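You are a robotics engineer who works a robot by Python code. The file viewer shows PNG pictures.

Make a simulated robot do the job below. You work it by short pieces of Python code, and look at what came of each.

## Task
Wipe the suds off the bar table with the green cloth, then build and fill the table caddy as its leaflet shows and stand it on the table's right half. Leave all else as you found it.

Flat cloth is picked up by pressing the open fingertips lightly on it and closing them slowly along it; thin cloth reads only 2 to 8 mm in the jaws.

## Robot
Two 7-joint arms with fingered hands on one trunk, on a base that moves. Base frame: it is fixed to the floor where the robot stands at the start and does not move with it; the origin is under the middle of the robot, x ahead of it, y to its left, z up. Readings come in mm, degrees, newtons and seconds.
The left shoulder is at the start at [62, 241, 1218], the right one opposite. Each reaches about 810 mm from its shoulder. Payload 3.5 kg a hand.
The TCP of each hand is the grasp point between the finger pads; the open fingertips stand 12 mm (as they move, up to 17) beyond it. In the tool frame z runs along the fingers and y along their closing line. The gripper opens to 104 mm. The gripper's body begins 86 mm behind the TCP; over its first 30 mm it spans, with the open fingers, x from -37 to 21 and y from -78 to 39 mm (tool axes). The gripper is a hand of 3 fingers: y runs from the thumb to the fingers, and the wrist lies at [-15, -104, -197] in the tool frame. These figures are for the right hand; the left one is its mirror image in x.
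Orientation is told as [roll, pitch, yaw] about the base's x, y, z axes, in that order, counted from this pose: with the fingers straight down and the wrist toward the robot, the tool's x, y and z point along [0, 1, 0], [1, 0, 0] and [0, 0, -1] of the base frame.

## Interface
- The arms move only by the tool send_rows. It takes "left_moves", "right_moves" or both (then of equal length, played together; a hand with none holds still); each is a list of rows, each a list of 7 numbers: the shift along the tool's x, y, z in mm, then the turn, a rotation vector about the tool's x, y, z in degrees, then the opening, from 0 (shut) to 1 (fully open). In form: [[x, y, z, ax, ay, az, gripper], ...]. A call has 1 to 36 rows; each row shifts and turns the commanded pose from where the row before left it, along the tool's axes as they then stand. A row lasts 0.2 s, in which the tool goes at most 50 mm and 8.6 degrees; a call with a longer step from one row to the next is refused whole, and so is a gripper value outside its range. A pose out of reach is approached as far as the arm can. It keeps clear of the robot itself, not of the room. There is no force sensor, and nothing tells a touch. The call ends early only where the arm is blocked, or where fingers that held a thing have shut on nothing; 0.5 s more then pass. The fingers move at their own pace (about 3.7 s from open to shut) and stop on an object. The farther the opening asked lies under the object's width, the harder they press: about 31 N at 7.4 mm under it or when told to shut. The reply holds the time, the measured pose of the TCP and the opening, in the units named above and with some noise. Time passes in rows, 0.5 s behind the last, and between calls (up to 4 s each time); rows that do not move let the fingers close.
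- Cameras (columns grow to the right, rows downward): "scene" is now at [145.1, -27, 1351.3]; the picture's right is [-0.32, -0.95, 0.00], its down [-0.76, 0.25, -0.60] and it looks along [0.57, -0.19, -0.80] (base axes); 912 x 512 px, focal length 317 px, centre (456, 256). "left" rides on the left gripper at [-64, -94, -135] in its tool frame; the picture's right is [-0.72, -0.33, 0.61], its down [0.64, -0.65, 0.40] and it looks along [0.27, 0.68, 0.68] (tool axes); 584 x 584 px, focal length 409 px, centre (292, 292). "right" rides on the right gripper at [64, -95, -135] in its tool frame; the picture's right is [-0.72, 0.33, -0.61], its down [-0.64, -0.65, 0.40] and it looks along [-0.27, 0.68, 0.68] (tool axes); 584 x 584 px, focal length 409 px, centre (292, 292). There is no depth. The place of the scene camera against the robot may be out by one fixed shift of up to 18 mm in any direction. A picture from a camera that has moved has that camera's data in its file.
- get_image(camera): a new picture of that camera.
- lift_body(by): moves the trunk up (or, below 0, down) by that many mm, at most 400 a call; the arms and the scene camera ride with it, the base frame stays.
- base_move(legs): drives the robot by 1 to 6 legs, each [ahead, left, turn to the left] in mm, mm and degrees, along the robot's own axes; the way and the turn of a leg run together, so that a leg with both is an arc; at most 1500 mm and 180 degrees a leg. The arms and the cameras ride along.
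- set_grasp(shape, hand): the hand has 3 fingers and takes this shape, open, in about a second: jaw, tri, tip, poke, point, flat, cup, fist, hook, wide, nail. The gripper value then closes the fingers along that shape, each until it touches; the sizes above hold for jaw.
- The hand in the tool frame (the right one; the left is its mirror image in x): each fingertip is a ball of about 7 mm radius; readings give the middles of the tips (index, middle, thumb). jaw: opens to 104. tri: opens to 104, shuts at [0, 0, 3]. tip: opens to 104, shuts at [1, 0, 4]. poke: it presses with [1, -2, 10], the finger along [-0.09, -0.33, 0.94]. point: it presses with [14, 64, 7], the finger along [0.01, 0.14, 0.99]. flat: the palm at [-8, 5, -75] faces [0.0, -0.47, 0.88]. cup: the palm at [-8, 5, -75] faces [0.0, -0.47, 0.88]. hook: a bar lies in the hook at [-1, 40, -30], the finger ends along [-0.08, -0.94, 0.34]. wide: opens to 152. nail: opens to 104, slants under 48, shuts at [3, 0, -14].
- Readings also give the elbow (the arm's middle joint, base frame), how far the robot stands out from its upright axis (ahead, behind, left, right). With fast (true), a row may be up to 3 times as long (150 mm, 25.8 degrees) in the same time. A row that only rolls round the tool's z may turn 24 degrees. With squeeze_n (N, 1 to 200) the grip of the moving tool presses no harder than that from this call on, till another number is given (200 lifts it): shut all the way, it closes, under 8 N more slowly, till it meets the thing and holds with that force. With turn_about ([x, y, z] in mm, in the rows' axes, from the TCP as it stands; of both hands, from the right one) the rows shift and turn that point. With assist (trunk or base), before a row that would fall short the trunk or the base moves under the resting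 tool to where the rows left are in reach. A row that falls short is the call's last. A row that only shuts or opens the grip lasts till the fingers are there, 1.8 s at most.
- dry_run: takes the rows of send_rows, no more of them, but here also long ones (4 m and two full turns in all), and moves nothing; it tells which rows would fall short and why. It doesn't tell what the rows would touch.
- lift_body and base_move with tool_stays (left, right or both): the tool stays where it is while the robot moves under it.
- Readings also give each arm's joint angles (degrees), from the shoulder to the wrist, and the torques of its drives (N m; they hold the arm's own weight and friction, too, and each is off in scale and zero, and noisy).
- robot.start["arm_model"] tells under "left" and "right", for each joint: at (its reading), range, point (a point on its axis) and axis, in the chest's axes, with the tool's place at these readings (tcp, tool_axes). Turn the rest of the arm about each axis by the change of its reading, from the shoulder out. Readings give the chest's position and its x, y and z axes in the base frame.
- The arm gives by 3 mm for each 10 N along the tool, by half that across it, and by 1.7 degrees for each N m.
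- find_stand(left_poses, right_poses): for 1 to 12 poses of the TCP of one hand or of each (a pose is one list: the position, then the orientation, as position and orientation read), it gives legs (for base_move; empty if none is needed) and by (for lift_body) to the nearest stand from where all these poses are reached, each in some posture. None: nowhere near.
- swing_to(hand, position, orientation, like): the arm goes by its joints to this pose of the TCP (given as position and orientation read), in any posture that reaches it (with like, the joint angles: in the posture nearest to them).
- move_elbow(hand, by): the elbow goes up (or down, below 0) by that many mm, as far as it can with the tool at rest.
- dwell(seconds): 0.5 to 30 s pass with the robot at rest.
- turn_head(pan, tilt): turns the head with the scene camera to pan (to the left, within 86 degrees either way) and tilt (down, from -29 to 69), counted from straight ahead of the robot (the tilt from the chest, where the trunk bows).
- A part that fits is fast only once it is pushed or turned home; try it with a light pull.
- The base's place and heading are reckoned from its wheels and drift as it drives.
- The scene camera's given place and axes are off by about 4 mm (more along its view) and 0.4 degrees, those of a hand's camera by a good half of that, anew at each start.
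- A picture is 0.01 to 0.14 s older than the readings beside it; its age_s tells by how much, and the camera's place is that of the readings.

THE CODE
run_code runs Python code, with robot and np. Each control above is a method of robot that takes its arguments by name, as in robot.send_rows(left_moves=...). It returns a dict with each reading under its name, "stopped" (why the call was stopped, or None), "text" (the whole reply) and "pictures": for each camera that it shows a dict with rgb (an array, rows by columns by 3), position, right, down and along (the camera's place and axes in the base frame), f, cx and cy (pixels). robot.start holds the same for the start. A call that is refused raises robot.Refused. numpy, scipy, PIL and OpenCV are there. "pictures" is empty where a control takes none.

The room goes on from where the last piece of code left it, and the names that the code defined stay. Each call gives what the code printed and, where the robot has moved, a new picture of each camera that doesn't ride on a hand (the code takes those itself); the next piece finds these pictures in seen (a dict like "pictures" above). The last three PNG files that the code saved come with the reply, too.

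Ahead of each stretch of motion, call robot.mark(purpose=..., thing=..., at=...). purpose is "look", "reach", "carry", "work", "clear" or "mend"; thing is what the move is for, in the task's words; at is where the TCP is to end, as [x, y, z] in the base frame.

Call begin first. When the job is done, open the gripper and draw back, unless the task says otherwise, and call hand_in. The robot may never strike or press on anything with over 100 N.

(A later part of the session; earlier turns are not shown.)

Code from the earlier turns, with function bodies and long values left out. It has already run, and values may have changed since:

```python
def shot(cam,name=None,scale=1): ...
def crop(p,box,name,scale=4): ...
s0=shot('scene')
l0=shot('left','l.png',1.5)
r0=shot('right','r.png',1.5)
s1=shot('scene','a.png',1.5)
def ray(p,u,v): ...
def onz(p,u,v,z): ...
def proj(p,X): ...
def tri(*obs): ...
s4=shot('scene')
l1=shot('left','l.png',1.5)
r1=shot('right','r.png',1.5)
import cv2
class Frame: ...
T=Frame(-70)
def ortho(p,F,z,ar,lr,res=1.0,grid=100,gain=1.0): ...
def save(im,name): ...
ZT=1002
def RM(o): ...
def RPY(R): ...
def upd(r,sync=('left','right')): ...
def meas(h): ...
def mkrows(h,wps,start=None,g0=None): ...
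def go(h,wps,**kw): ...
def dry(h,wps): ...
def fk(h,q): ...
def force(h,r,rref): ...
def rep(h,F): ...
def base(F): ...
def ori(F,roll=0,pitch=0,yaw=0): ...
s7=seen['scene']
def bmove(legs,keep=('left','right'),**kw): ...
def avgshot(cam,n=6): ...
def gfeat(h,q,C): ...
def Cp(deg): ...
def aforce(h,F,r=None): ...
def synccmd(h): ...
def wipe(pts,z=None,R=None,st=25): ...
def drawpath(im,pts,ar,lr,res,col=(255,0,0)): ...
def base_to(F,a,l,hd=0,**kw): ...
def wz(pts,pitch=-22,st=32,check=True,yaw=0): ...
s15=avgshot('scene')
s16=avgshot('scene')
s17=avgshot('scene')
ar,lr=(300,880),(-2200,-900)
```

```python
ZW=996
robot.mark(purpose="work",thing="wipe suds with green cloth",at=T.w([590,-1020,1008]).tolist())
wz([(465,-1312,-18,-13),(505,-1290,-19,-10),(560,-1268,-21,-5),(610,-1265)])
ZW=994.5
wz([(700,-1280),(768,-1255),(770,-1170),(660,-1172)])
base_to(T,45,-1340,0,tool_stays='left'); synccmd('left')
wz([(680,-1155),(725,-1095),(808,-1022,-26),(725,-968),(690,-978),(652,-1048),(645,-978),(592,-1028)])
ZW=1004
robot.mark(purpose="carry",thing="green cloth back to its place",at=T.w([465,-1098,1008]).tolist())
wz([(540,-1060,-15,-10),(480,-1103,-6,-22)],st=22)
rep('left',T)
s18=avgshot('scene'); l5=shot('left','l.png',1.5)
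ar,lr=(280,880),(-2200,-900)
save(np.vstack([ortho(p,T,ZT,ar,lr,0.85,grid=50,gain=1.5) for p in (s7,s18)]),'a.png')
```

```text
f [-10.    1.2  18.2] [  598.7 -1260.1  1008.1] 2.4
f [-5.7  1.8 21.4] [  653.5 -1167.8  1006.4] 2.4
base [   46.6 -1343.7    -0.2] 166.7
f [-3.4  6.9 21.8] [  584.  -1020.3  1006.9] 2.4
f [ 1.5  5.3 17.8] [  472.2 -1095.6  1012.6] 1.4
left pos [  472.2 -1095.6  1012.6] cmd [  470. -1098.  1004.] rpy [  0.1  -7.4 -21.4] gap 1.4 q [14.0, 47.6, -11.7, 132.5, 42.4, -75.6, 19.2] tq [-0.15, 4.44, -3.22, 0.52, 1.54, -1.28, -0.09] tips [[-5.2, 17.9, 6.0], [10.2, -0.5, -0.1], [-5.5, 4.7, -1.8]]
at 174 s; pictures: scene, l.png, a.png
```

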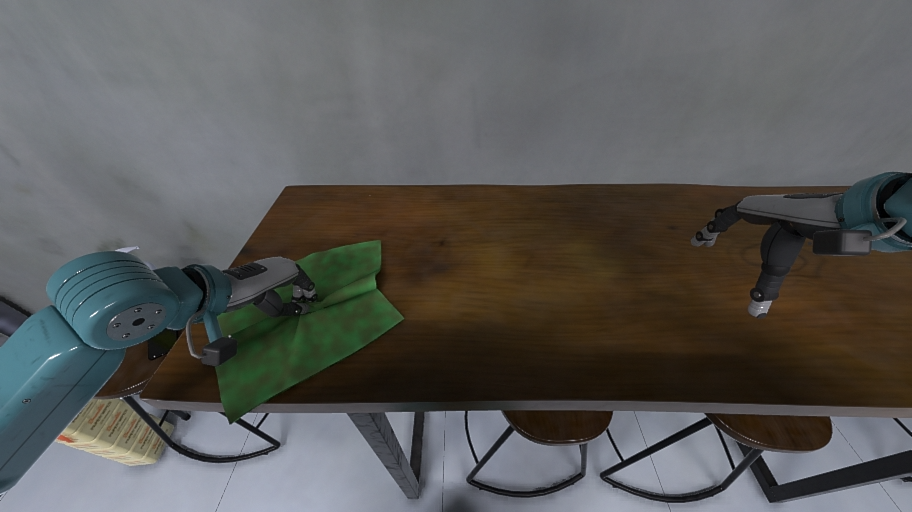

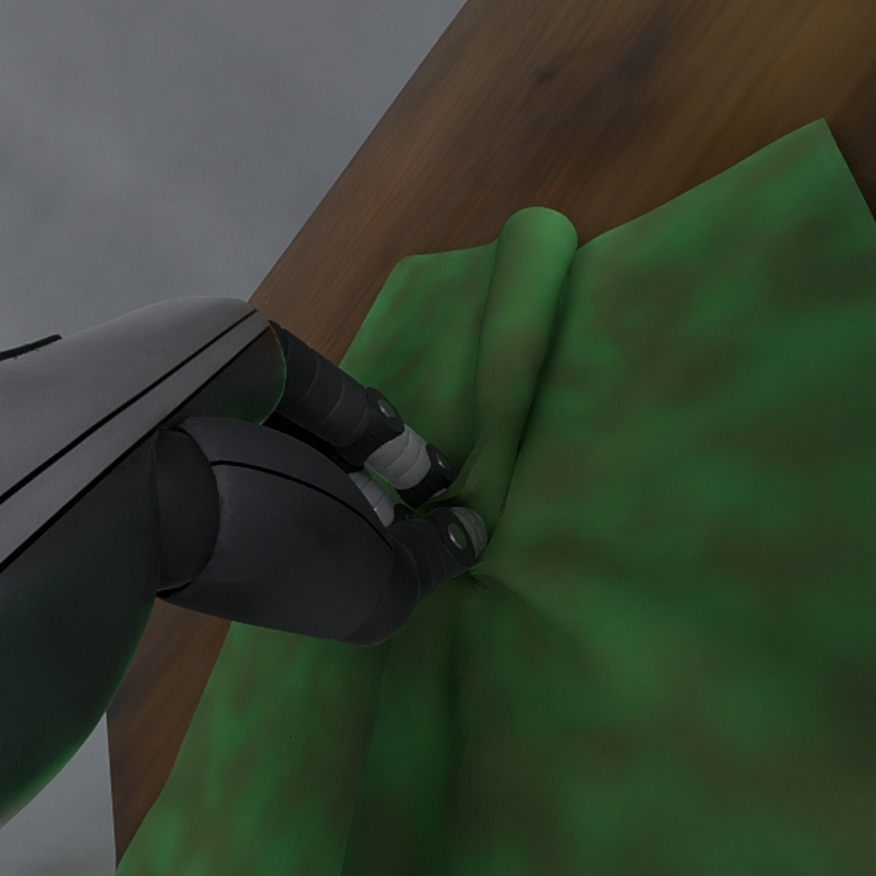

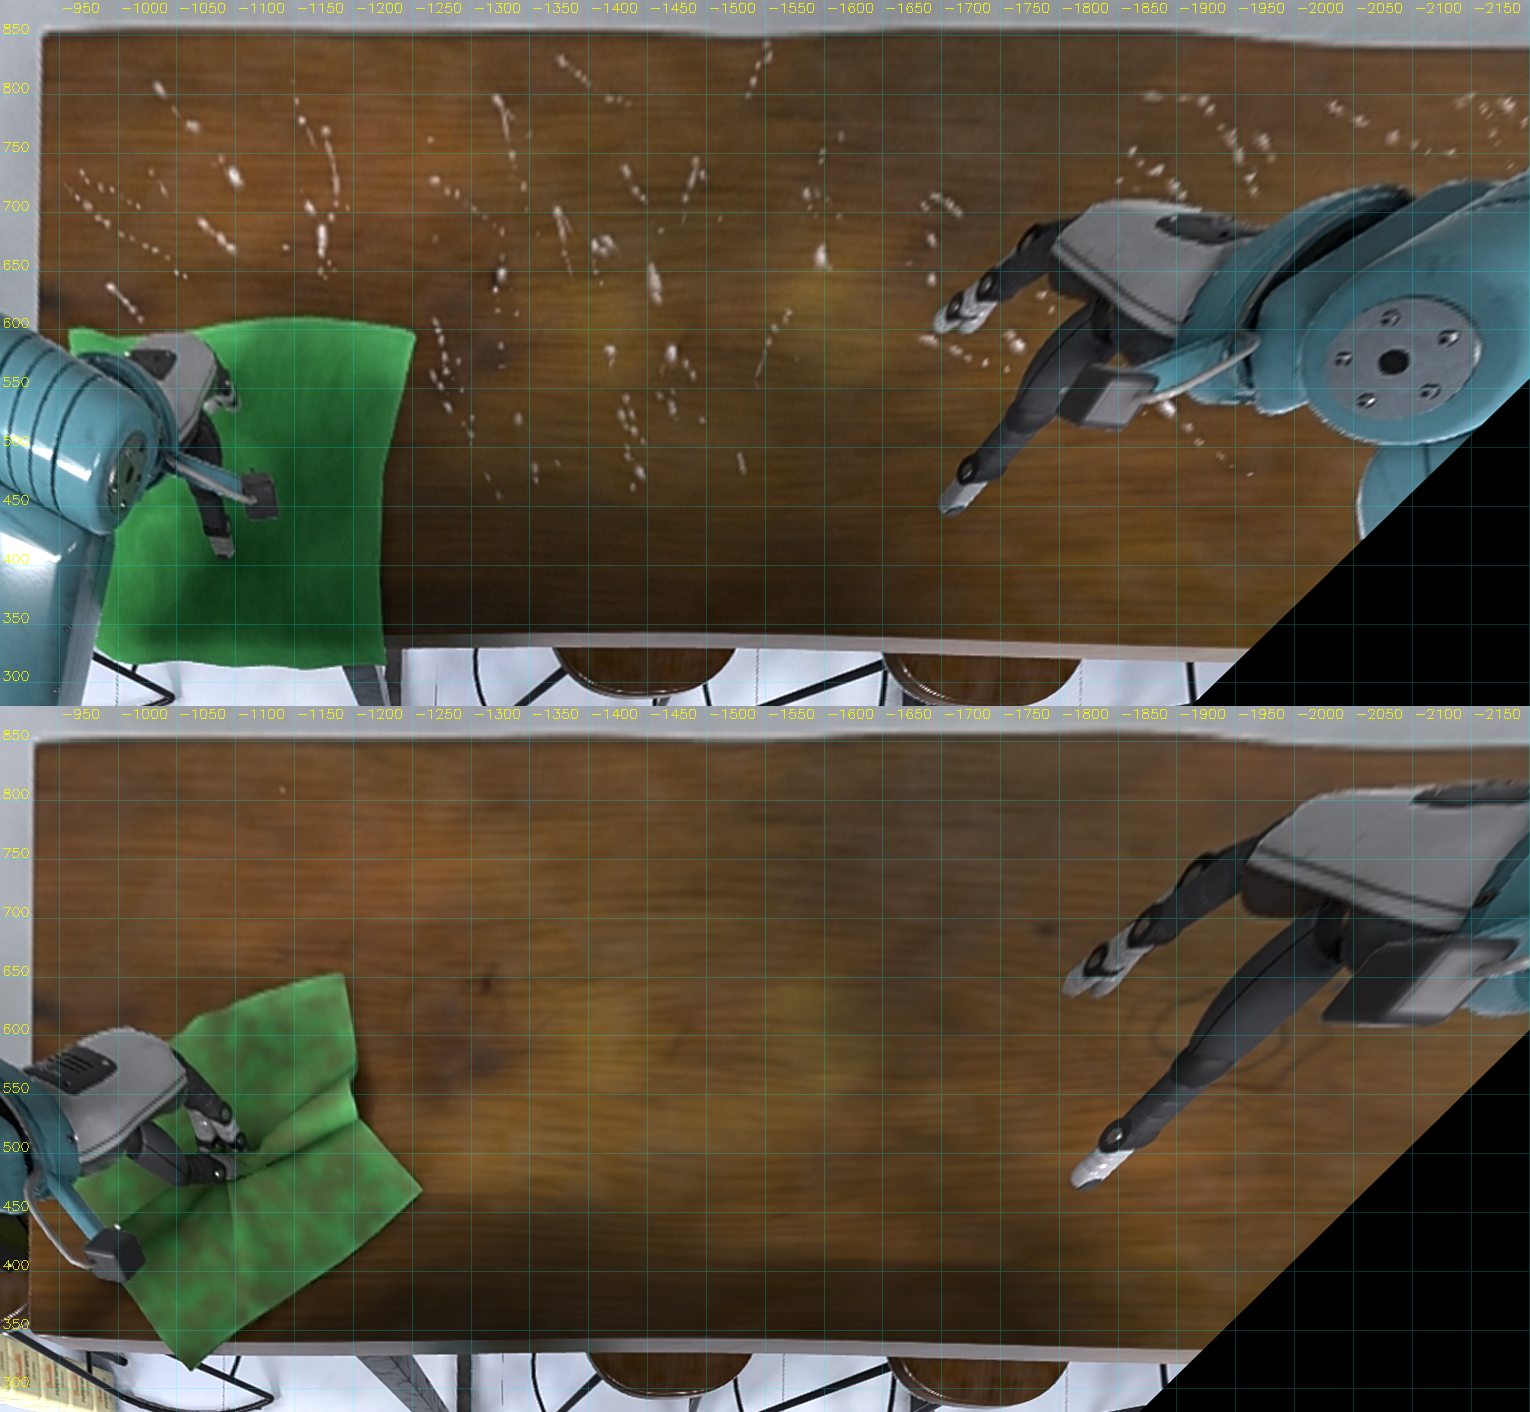

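```python
def specks(p,ar,lr,res=1.2):
    b=p['rgb'][...,2].astype(np.float32); hp=b-cv2.medianBlur(p['rgb'][...,2],9).astype(np.float32)
    q=dict(p); q['rgb']=np.clip(np.dstack([hp*12+40]*3),0,255).astype(np.uint8)
    return ortho(q,T,ZT,ar,lr,res,grid=100)
ar,lr=(400,870),(-2750,-900)
r5=avgshot('right')
save(np.vstack([specks(p,ar,lr) for p in (s18,s17,s16,s15)]),'a.png')
save(cv2.resize(r5['rgb'],None,fx=1.5,fy=1.5),'r.png')
```

```text
at 174 s; pictures: a.png, r.png
```

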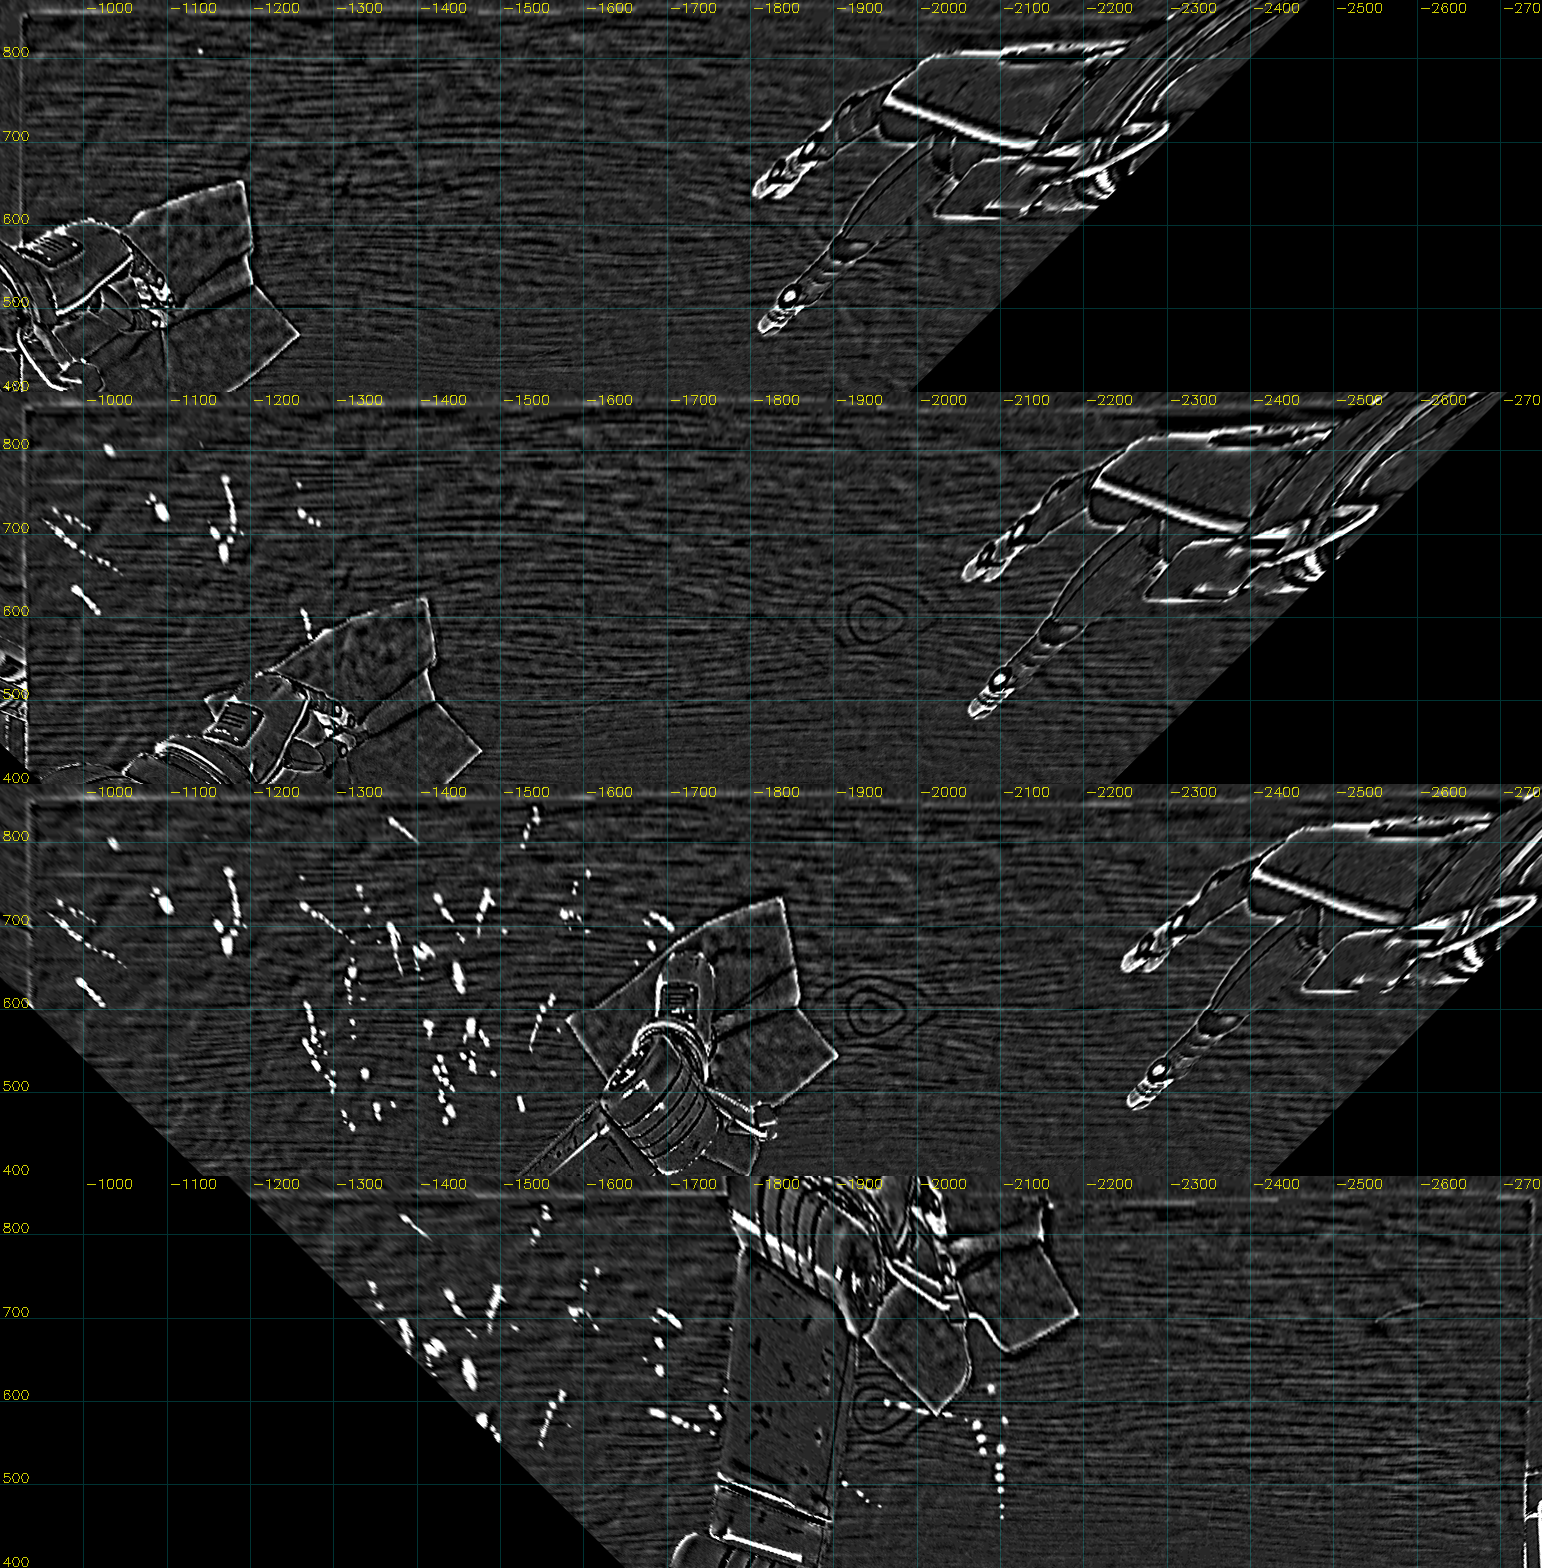

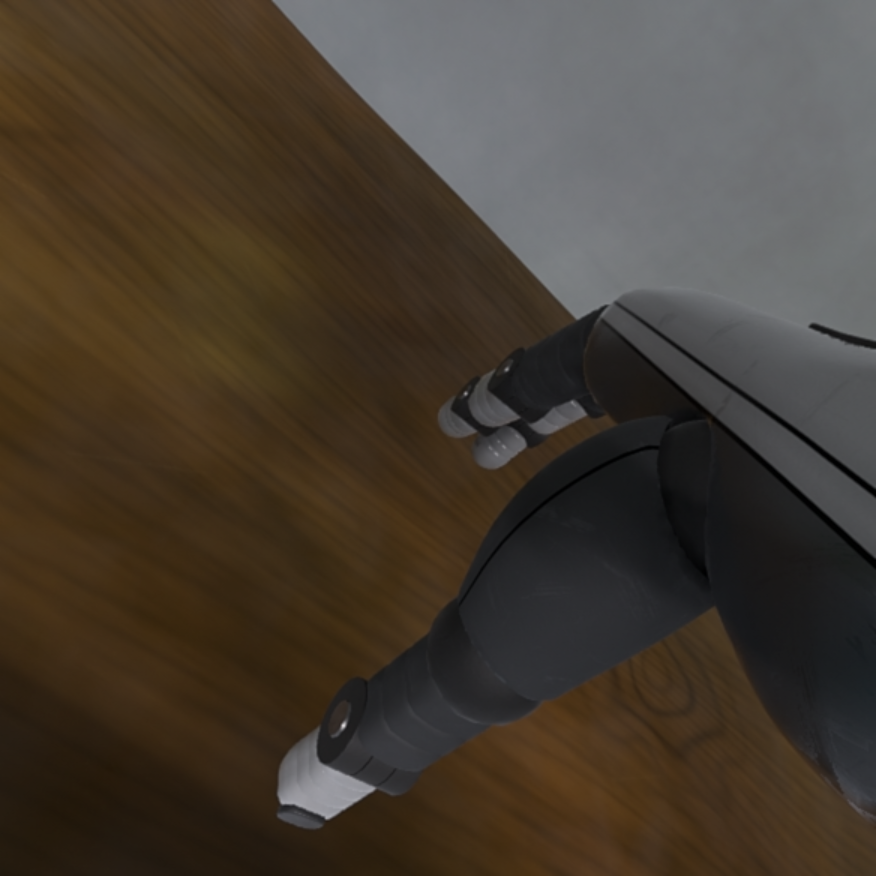

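```python
robot.mark(purpose="work",thing="wipe last speck with green cloth",at=T.w([800,-1100,1008]).tolist())
ZW=994.5
wz([(803,-1178,-24,0),(810,-1100,-24,3)])
s19=avgshot('scene')
robot.mark(purpose="carry",thing="green cloth back to its place",at=T.w([470,-1098,1012]).tolist())
ZW=1008
wz([(580,-1100,-2,22)],st=25)
rep('left',T)
s20=avgshot('scene'); l5=shot('left','l.png',1.5)
ar,lr=(280,880),(-1600,-900)
save(np.hstack([ortho(p,T,ZT,ar,lr,0.85,grid=50,gain=1.5) for p in (s19,s20)]),'a.png')
```

```text
f [-13.4  -4.4  22.1] [  799.6 -1101.6  1007.2] 2.2
f [ 0.4 -0.5 11. ] [  571.1 -1097.1  1013.4] 1.2
left pos [  571.1 -1097.1  1013.4] cmd [  570. -1095.  1008.] rpy [-0.5 -2.9 21.9] gap 1.2 q [33.9, 18.0, -19.3, 111.4, 1.4, -102.3, 39.3] tq [5.44, 1.29, 1.05, 0.57, 0.4, -0.82, -0.18] tips [[-6.7, 17.7, 5.5], [9.3, -1.3, -1.8], [-6.0, 6.7, -2.2]]
at 180 s; pictures: scene, l.png, a.png
```

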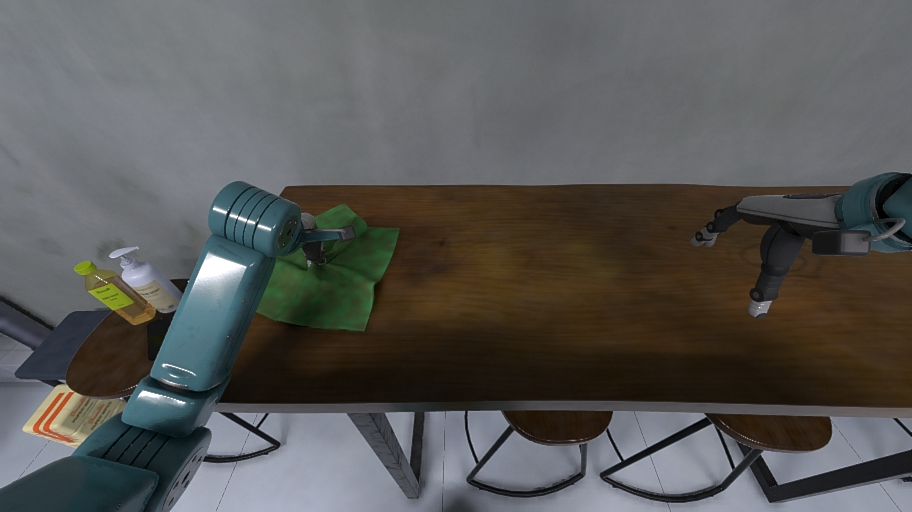

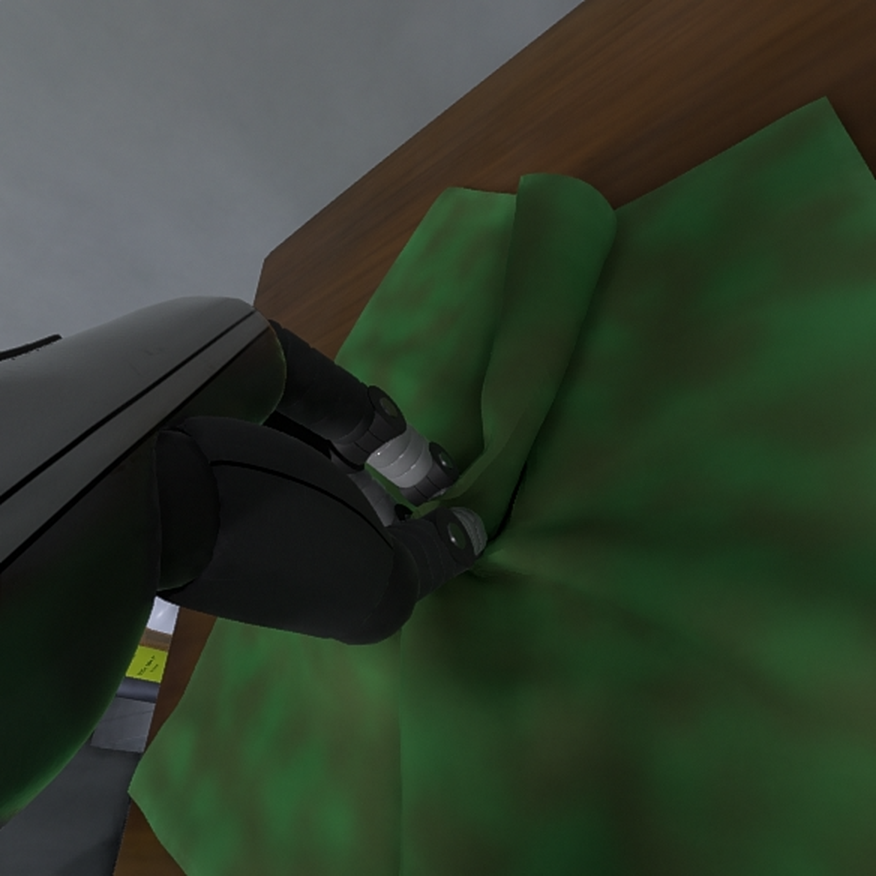

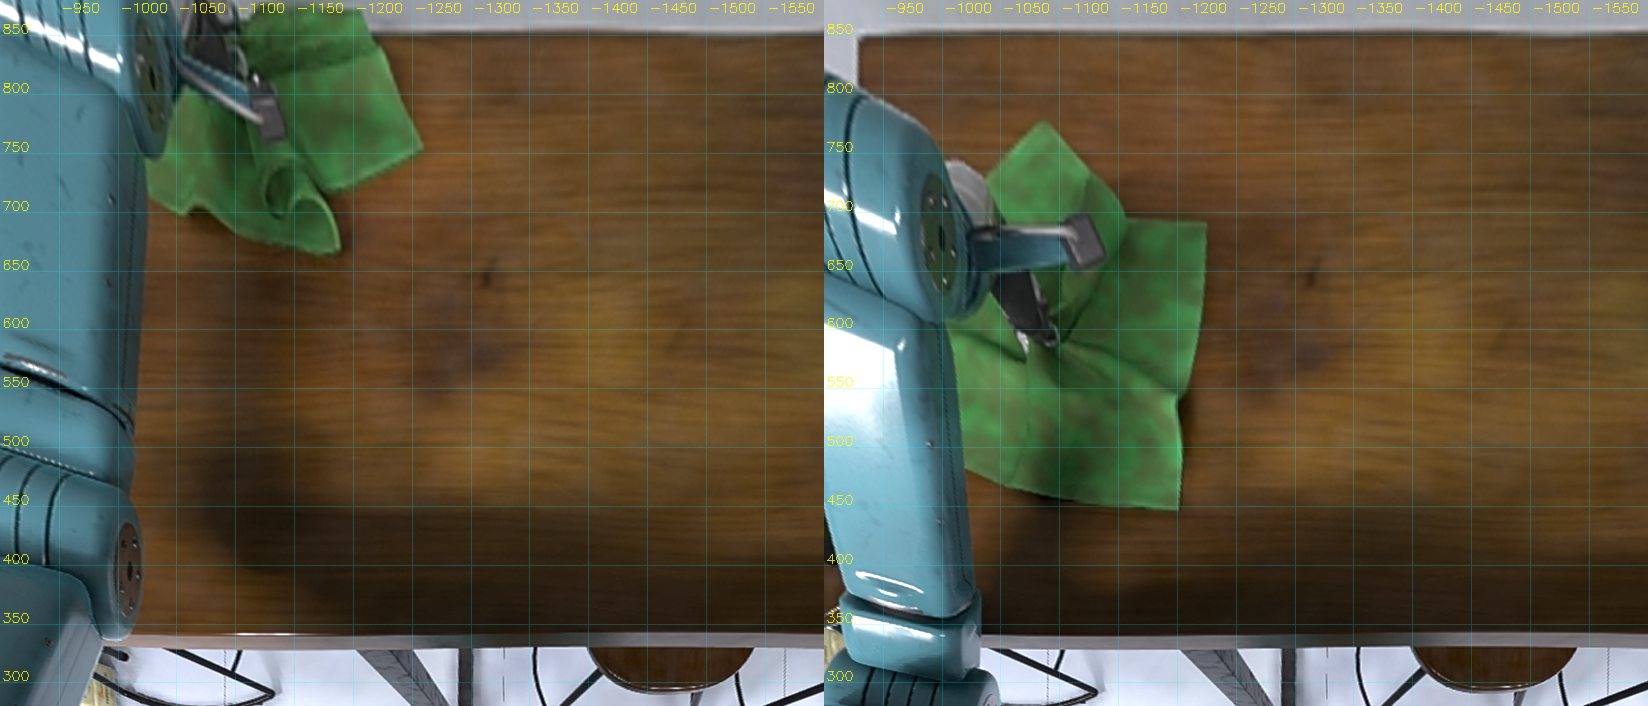

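```python
go('left',[(T.w([520,-1098,1011]),ori(T,pitch=-1,yaw=-5),1,20,18)])
rep('left',T); print(aforce('left',T))
s20=avgshot('scene',3); l5=shot('left','l.png',1.5)
save(np.hstack([ortho(p,T,ZT,ar,lr,0.85,grid=50,gain=1.5) for p in (s7,s20)]),'a.png')
```

```text
left pos [  518.5 -1098.3  1012. ] cmd [  520. -1098.  1011.] rpy [ 0.  -1.  -4.9] gap 102.9 q [25.9, 27.9, -13.4, 122.6, 24.7, -96.7, 21.9] tq [7.89, 3.53, 3.95, 3.07, -0.05, 0.34, -0.05] tips [[-5.6, 59.5, 1.6], [11.2, 63.9, 3.5], [-0.8, -65.9, -0.3]]
[-0.3 -0.2  1.3]
at 184 s; pictures: scene, l.png, a.png
```

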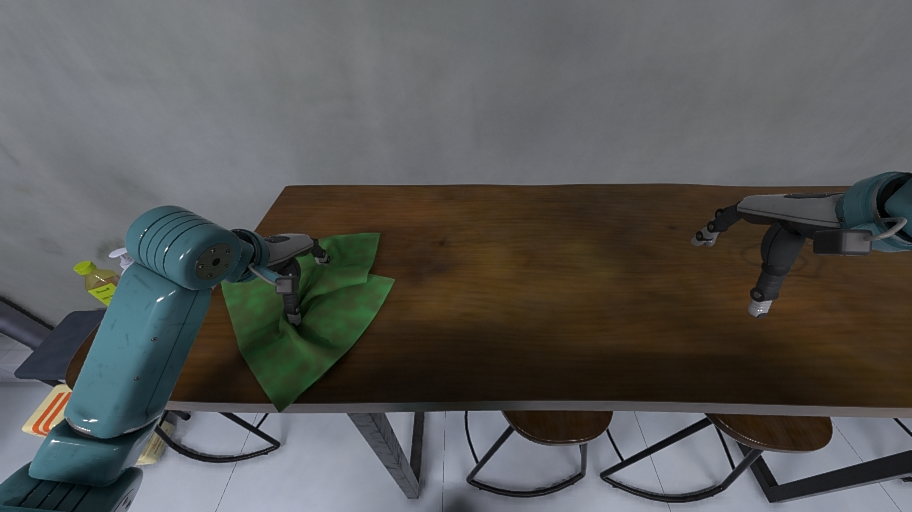

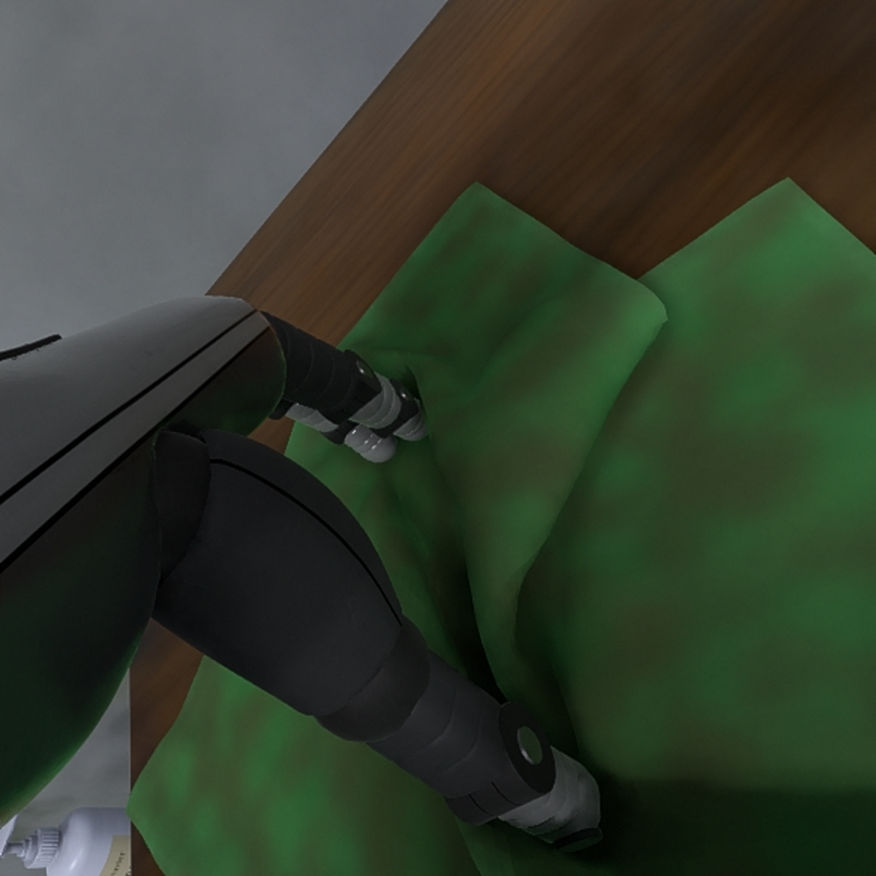

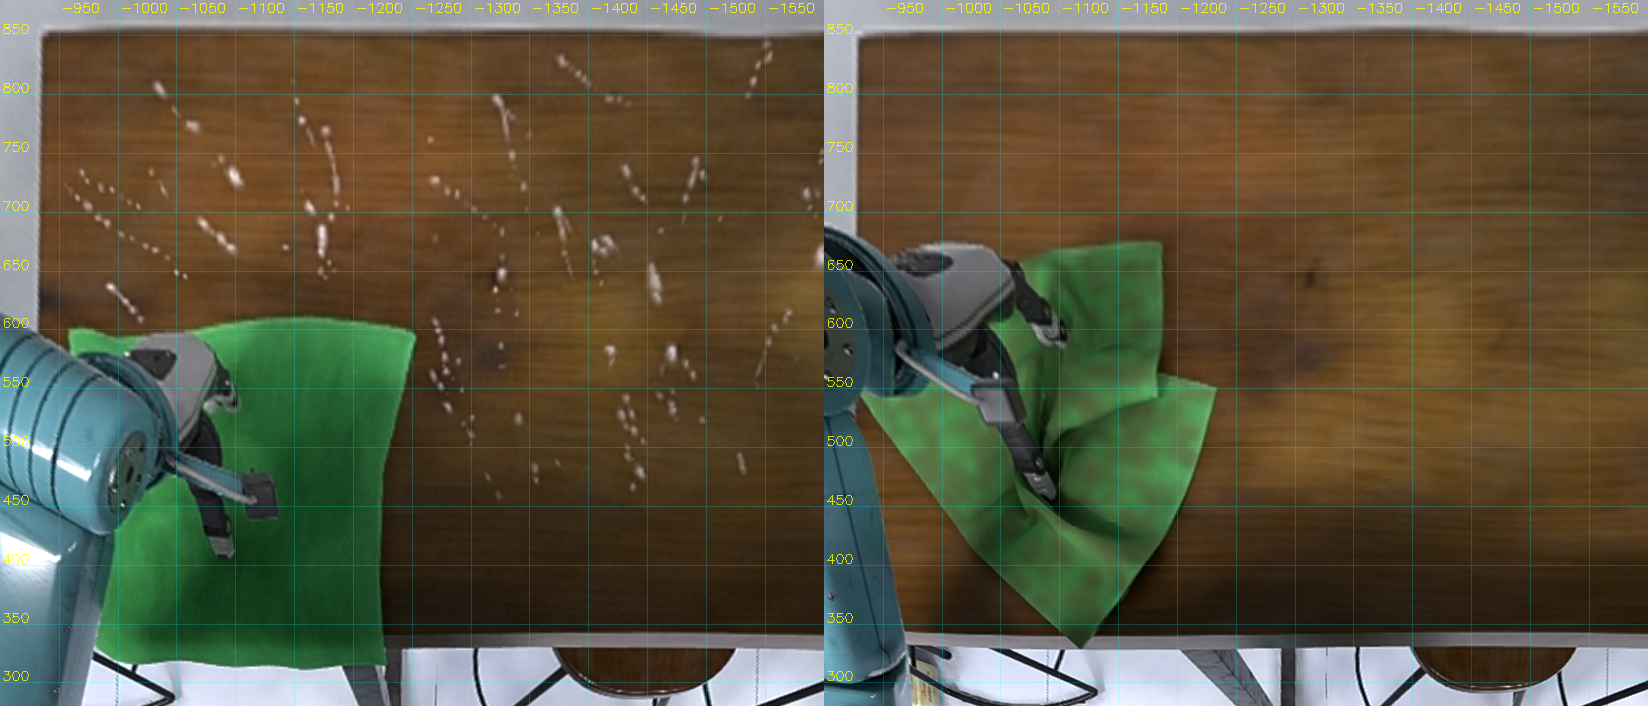

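```python
w=[(T.w([517,-1098,1007.5]),ori(T,pitch=-1,yaw=-7),1,20),(T.w([465,-1092,1007.5]),ori(T,pitch=-1,yaw=-43),1,20,8)]
print(dry('left',w))
go('left',w); rep('left',T); print(aforce('left',T))
s20=avgshot('scene',3); l5=shot('left','l.png',1.5)
save(np.hstack([ortho(p,T,ZT,ar,lr,0.85,grid=50,gain=1.5) for p in (s7,s20)]),'a.png')
```

```text
every row is in reach
left fingertips at the last pose, as now bent (base frame): [[-896.0, -862.0, 1005.0], [-880.0, -868.0, 1004.0], [-846.0, -758.0, 1003.0]]
left pos [  464.9 -1092.4  1012.4] cmd [  465.  -1092.   1007.5] rpy [  0.3  -1.2 -42.9] gap 89.4 q [19.0, 39.9, -5.0, 123.7, 59.1, -87.7, -10.4] tq [3.94, 5.96, 1.69, 0.67, 0.06, -0.56, -0.11] tips [[-5.9, 58.7, 2.8], [11.1, 58.9, 3.9], [-0.2, -52.9, 2.3]]
[0.2 0.5 9.6]
at 189 s; pictures: scene, l.png, a.png
```

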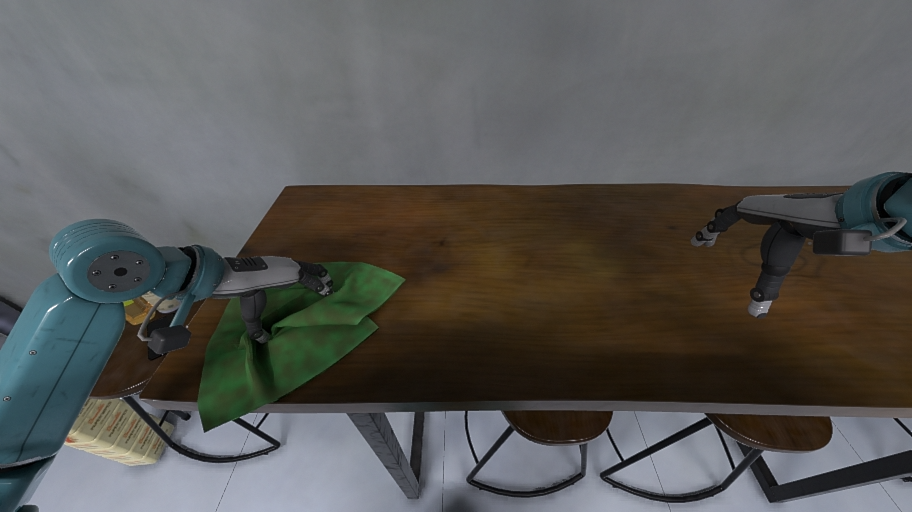

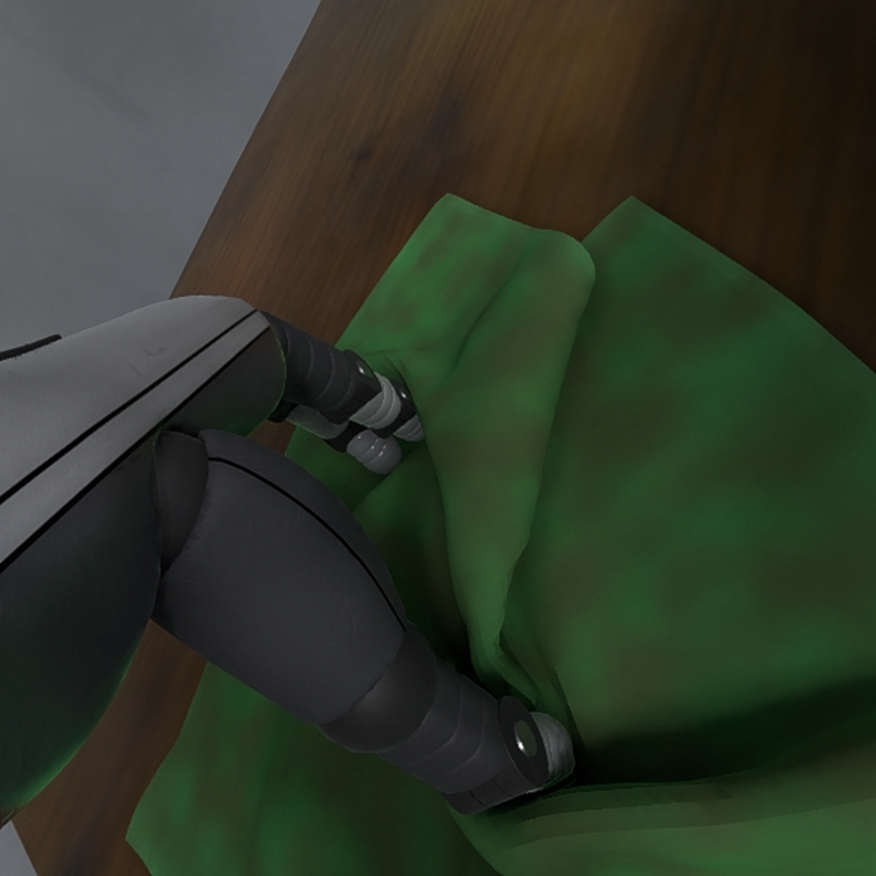

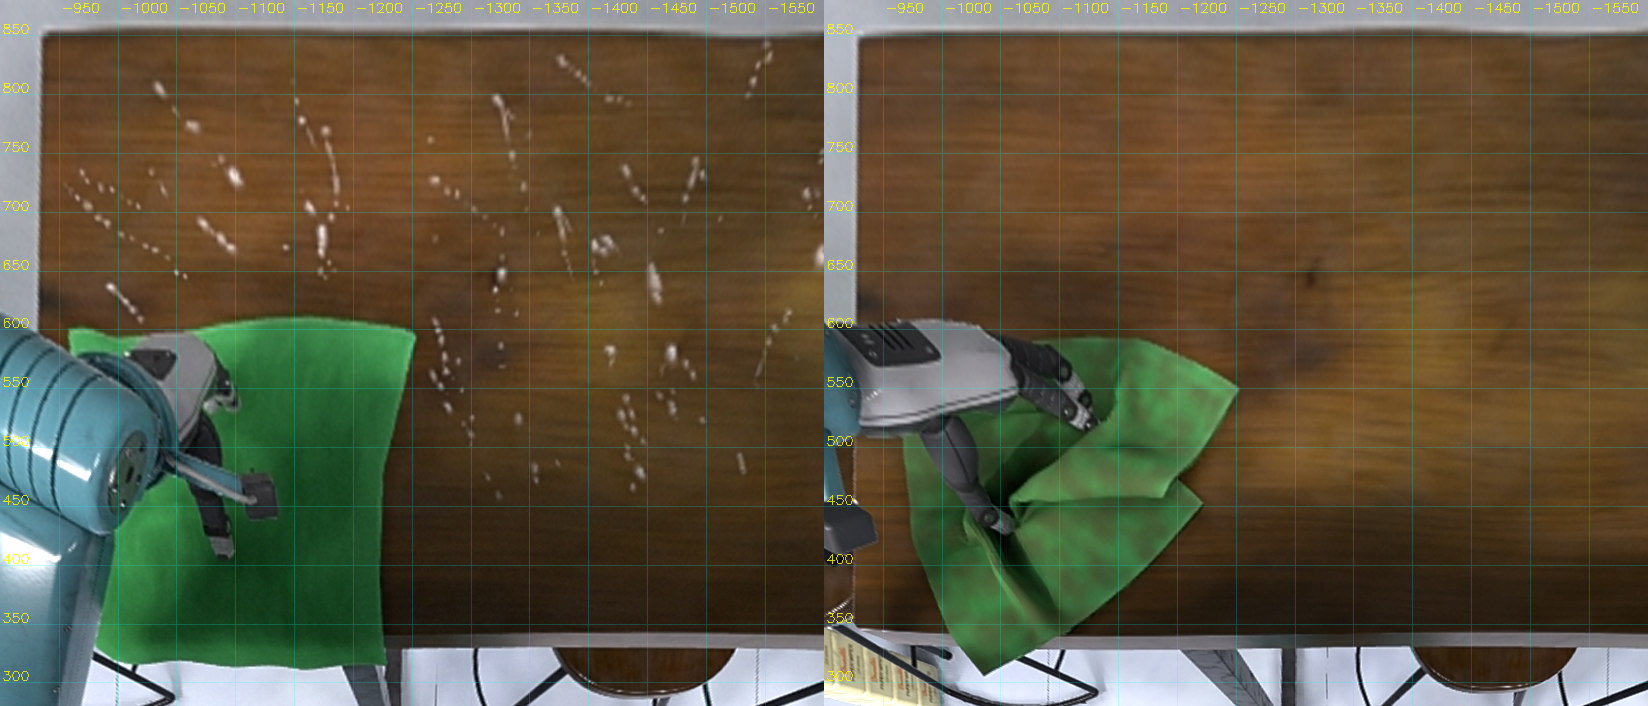

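```python
robot.mark(purpose="clear",thing="green cloth",at=T.w([455,-1040,1120]).tolist())
go('left',[(T.w([465,-1092,1050]),None,1,15),(T.w([460,-1040,1120]),ori(T,yaw=-15),1,30)])
rep('left',T)
B=Frame(20)
def t2(*o):
    X,e=tri(*[(p,u/k,v/k) for p,u,v,k in o]); return B.l(X),e
print('box RL top',t2((l0,566,250,1.5),(l1,685,403,1.5)))
print('box RR top',t2((r0,244,143,1.5),(r1,149,319,1.5),(l1,835,201,1.5)))
print('box FR top',t2((r0,171,298,1.5),(r1,80,453,1.5)))
print('box FR bot',t2((r0,143,348,1.5),(r1,68,478,1.5)))
print('white',t2((l0,497,344,1.5),(l1,648,484,1.5)))
print('red',t2((l0,454,189,1.5),(l1,590,343,1.5)))
print('black',t2((l0,537,66,1.5),(l1,654,256,1.5),(r1,76,155,1.5)))
print('blue',t2((l0,430,280,1.5),(l1,582,417,1.5)))
print('green',t2((r1,184,225,1.5),(l1,720,168,1.5)))
print('rack corner',t2((l0,523,524,1.5),(l1,654,599,1.5)))
print('bench corner',t2((r0,195,432,1.5),(r1,110,533,1.5)))
print('leaflet',t2((l1,660,186,1.5),(r1,221,214,1.5)),t2((l1,430,500,1.5),(s1,817,411,1.5),(s0,255,235,1)),t2((s4,0,0,1),(s0,365,40,1)))
save(np.vstack([np.hstack([ortho(p,B,775,(300,900),(-550,250),1,gain=1.5) for p in ps]) for ps in ((s4,l1),(s1,r1))]),'a.png')
save(cv2.resize(s4['rgb'],None,fx=1.5,fy=1.5),'b.png')
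```

```text
left pos [  459.7 -1043.6  1118.4] cmd [  460. -1040.  1120.] rpy [ -0.3  -0.1 -14.8] gap 95.6 q [32.7, 53.2, -3.8, 131.9, 61.4, -99.6, 25.6] tq [7.87, 6.25, 6.07, 1.14, -0.11, 0.34, -0.05] tips [[-5.9, 58.7, 2.8], [11.1, 58.9, 3.9], [-0.7, -58.8, 0.5]]
box RL top (array([ 553.3, -204.9,  851.1]), [0.6, 0.6])
box RR top (array([ 546.1, -397.6,  852. ]), [1.2, 1.9, 1.2])
box FR top (array([ 418.4, -393.6,  843.4]), [0.1, 0.1])
box FR bot (array([ 419.1, -394.4,  793.1]), [0.6, 0.6])
white (array([ 521.8, -131.2,  883. ]), [0.2, 0.2])
red (array([ 646.4, -214.3,  877.5]), [0.7, 0.7])
black (array([ 638.1, -303.3,  884.3]), [1.1, 1.4, 2.4])
blue (array([ 606.5, -152. ,  880. ]), [1.6, 1.6])
green (array([ 631. , -392.9,  884.6]), [0.1, 0.1])
rack corner (array([506.1, -63. , 802.9]), [1.0, 1.0])
bench corner (array([ 395.9, -439.3,  768.1]), [0.8, 0.8])
leaflet (array([ 747.6, -423.3,  810.7]), [1.1, 1.1]) (array([784.9,  -5.1, 802.3]), [8.2, 11.5, 4.2]) (array([-186.5,  100.7, 1519.1]), [56.2, 56.2])
at 191 s; pictures: scene, a.png, b.png
```

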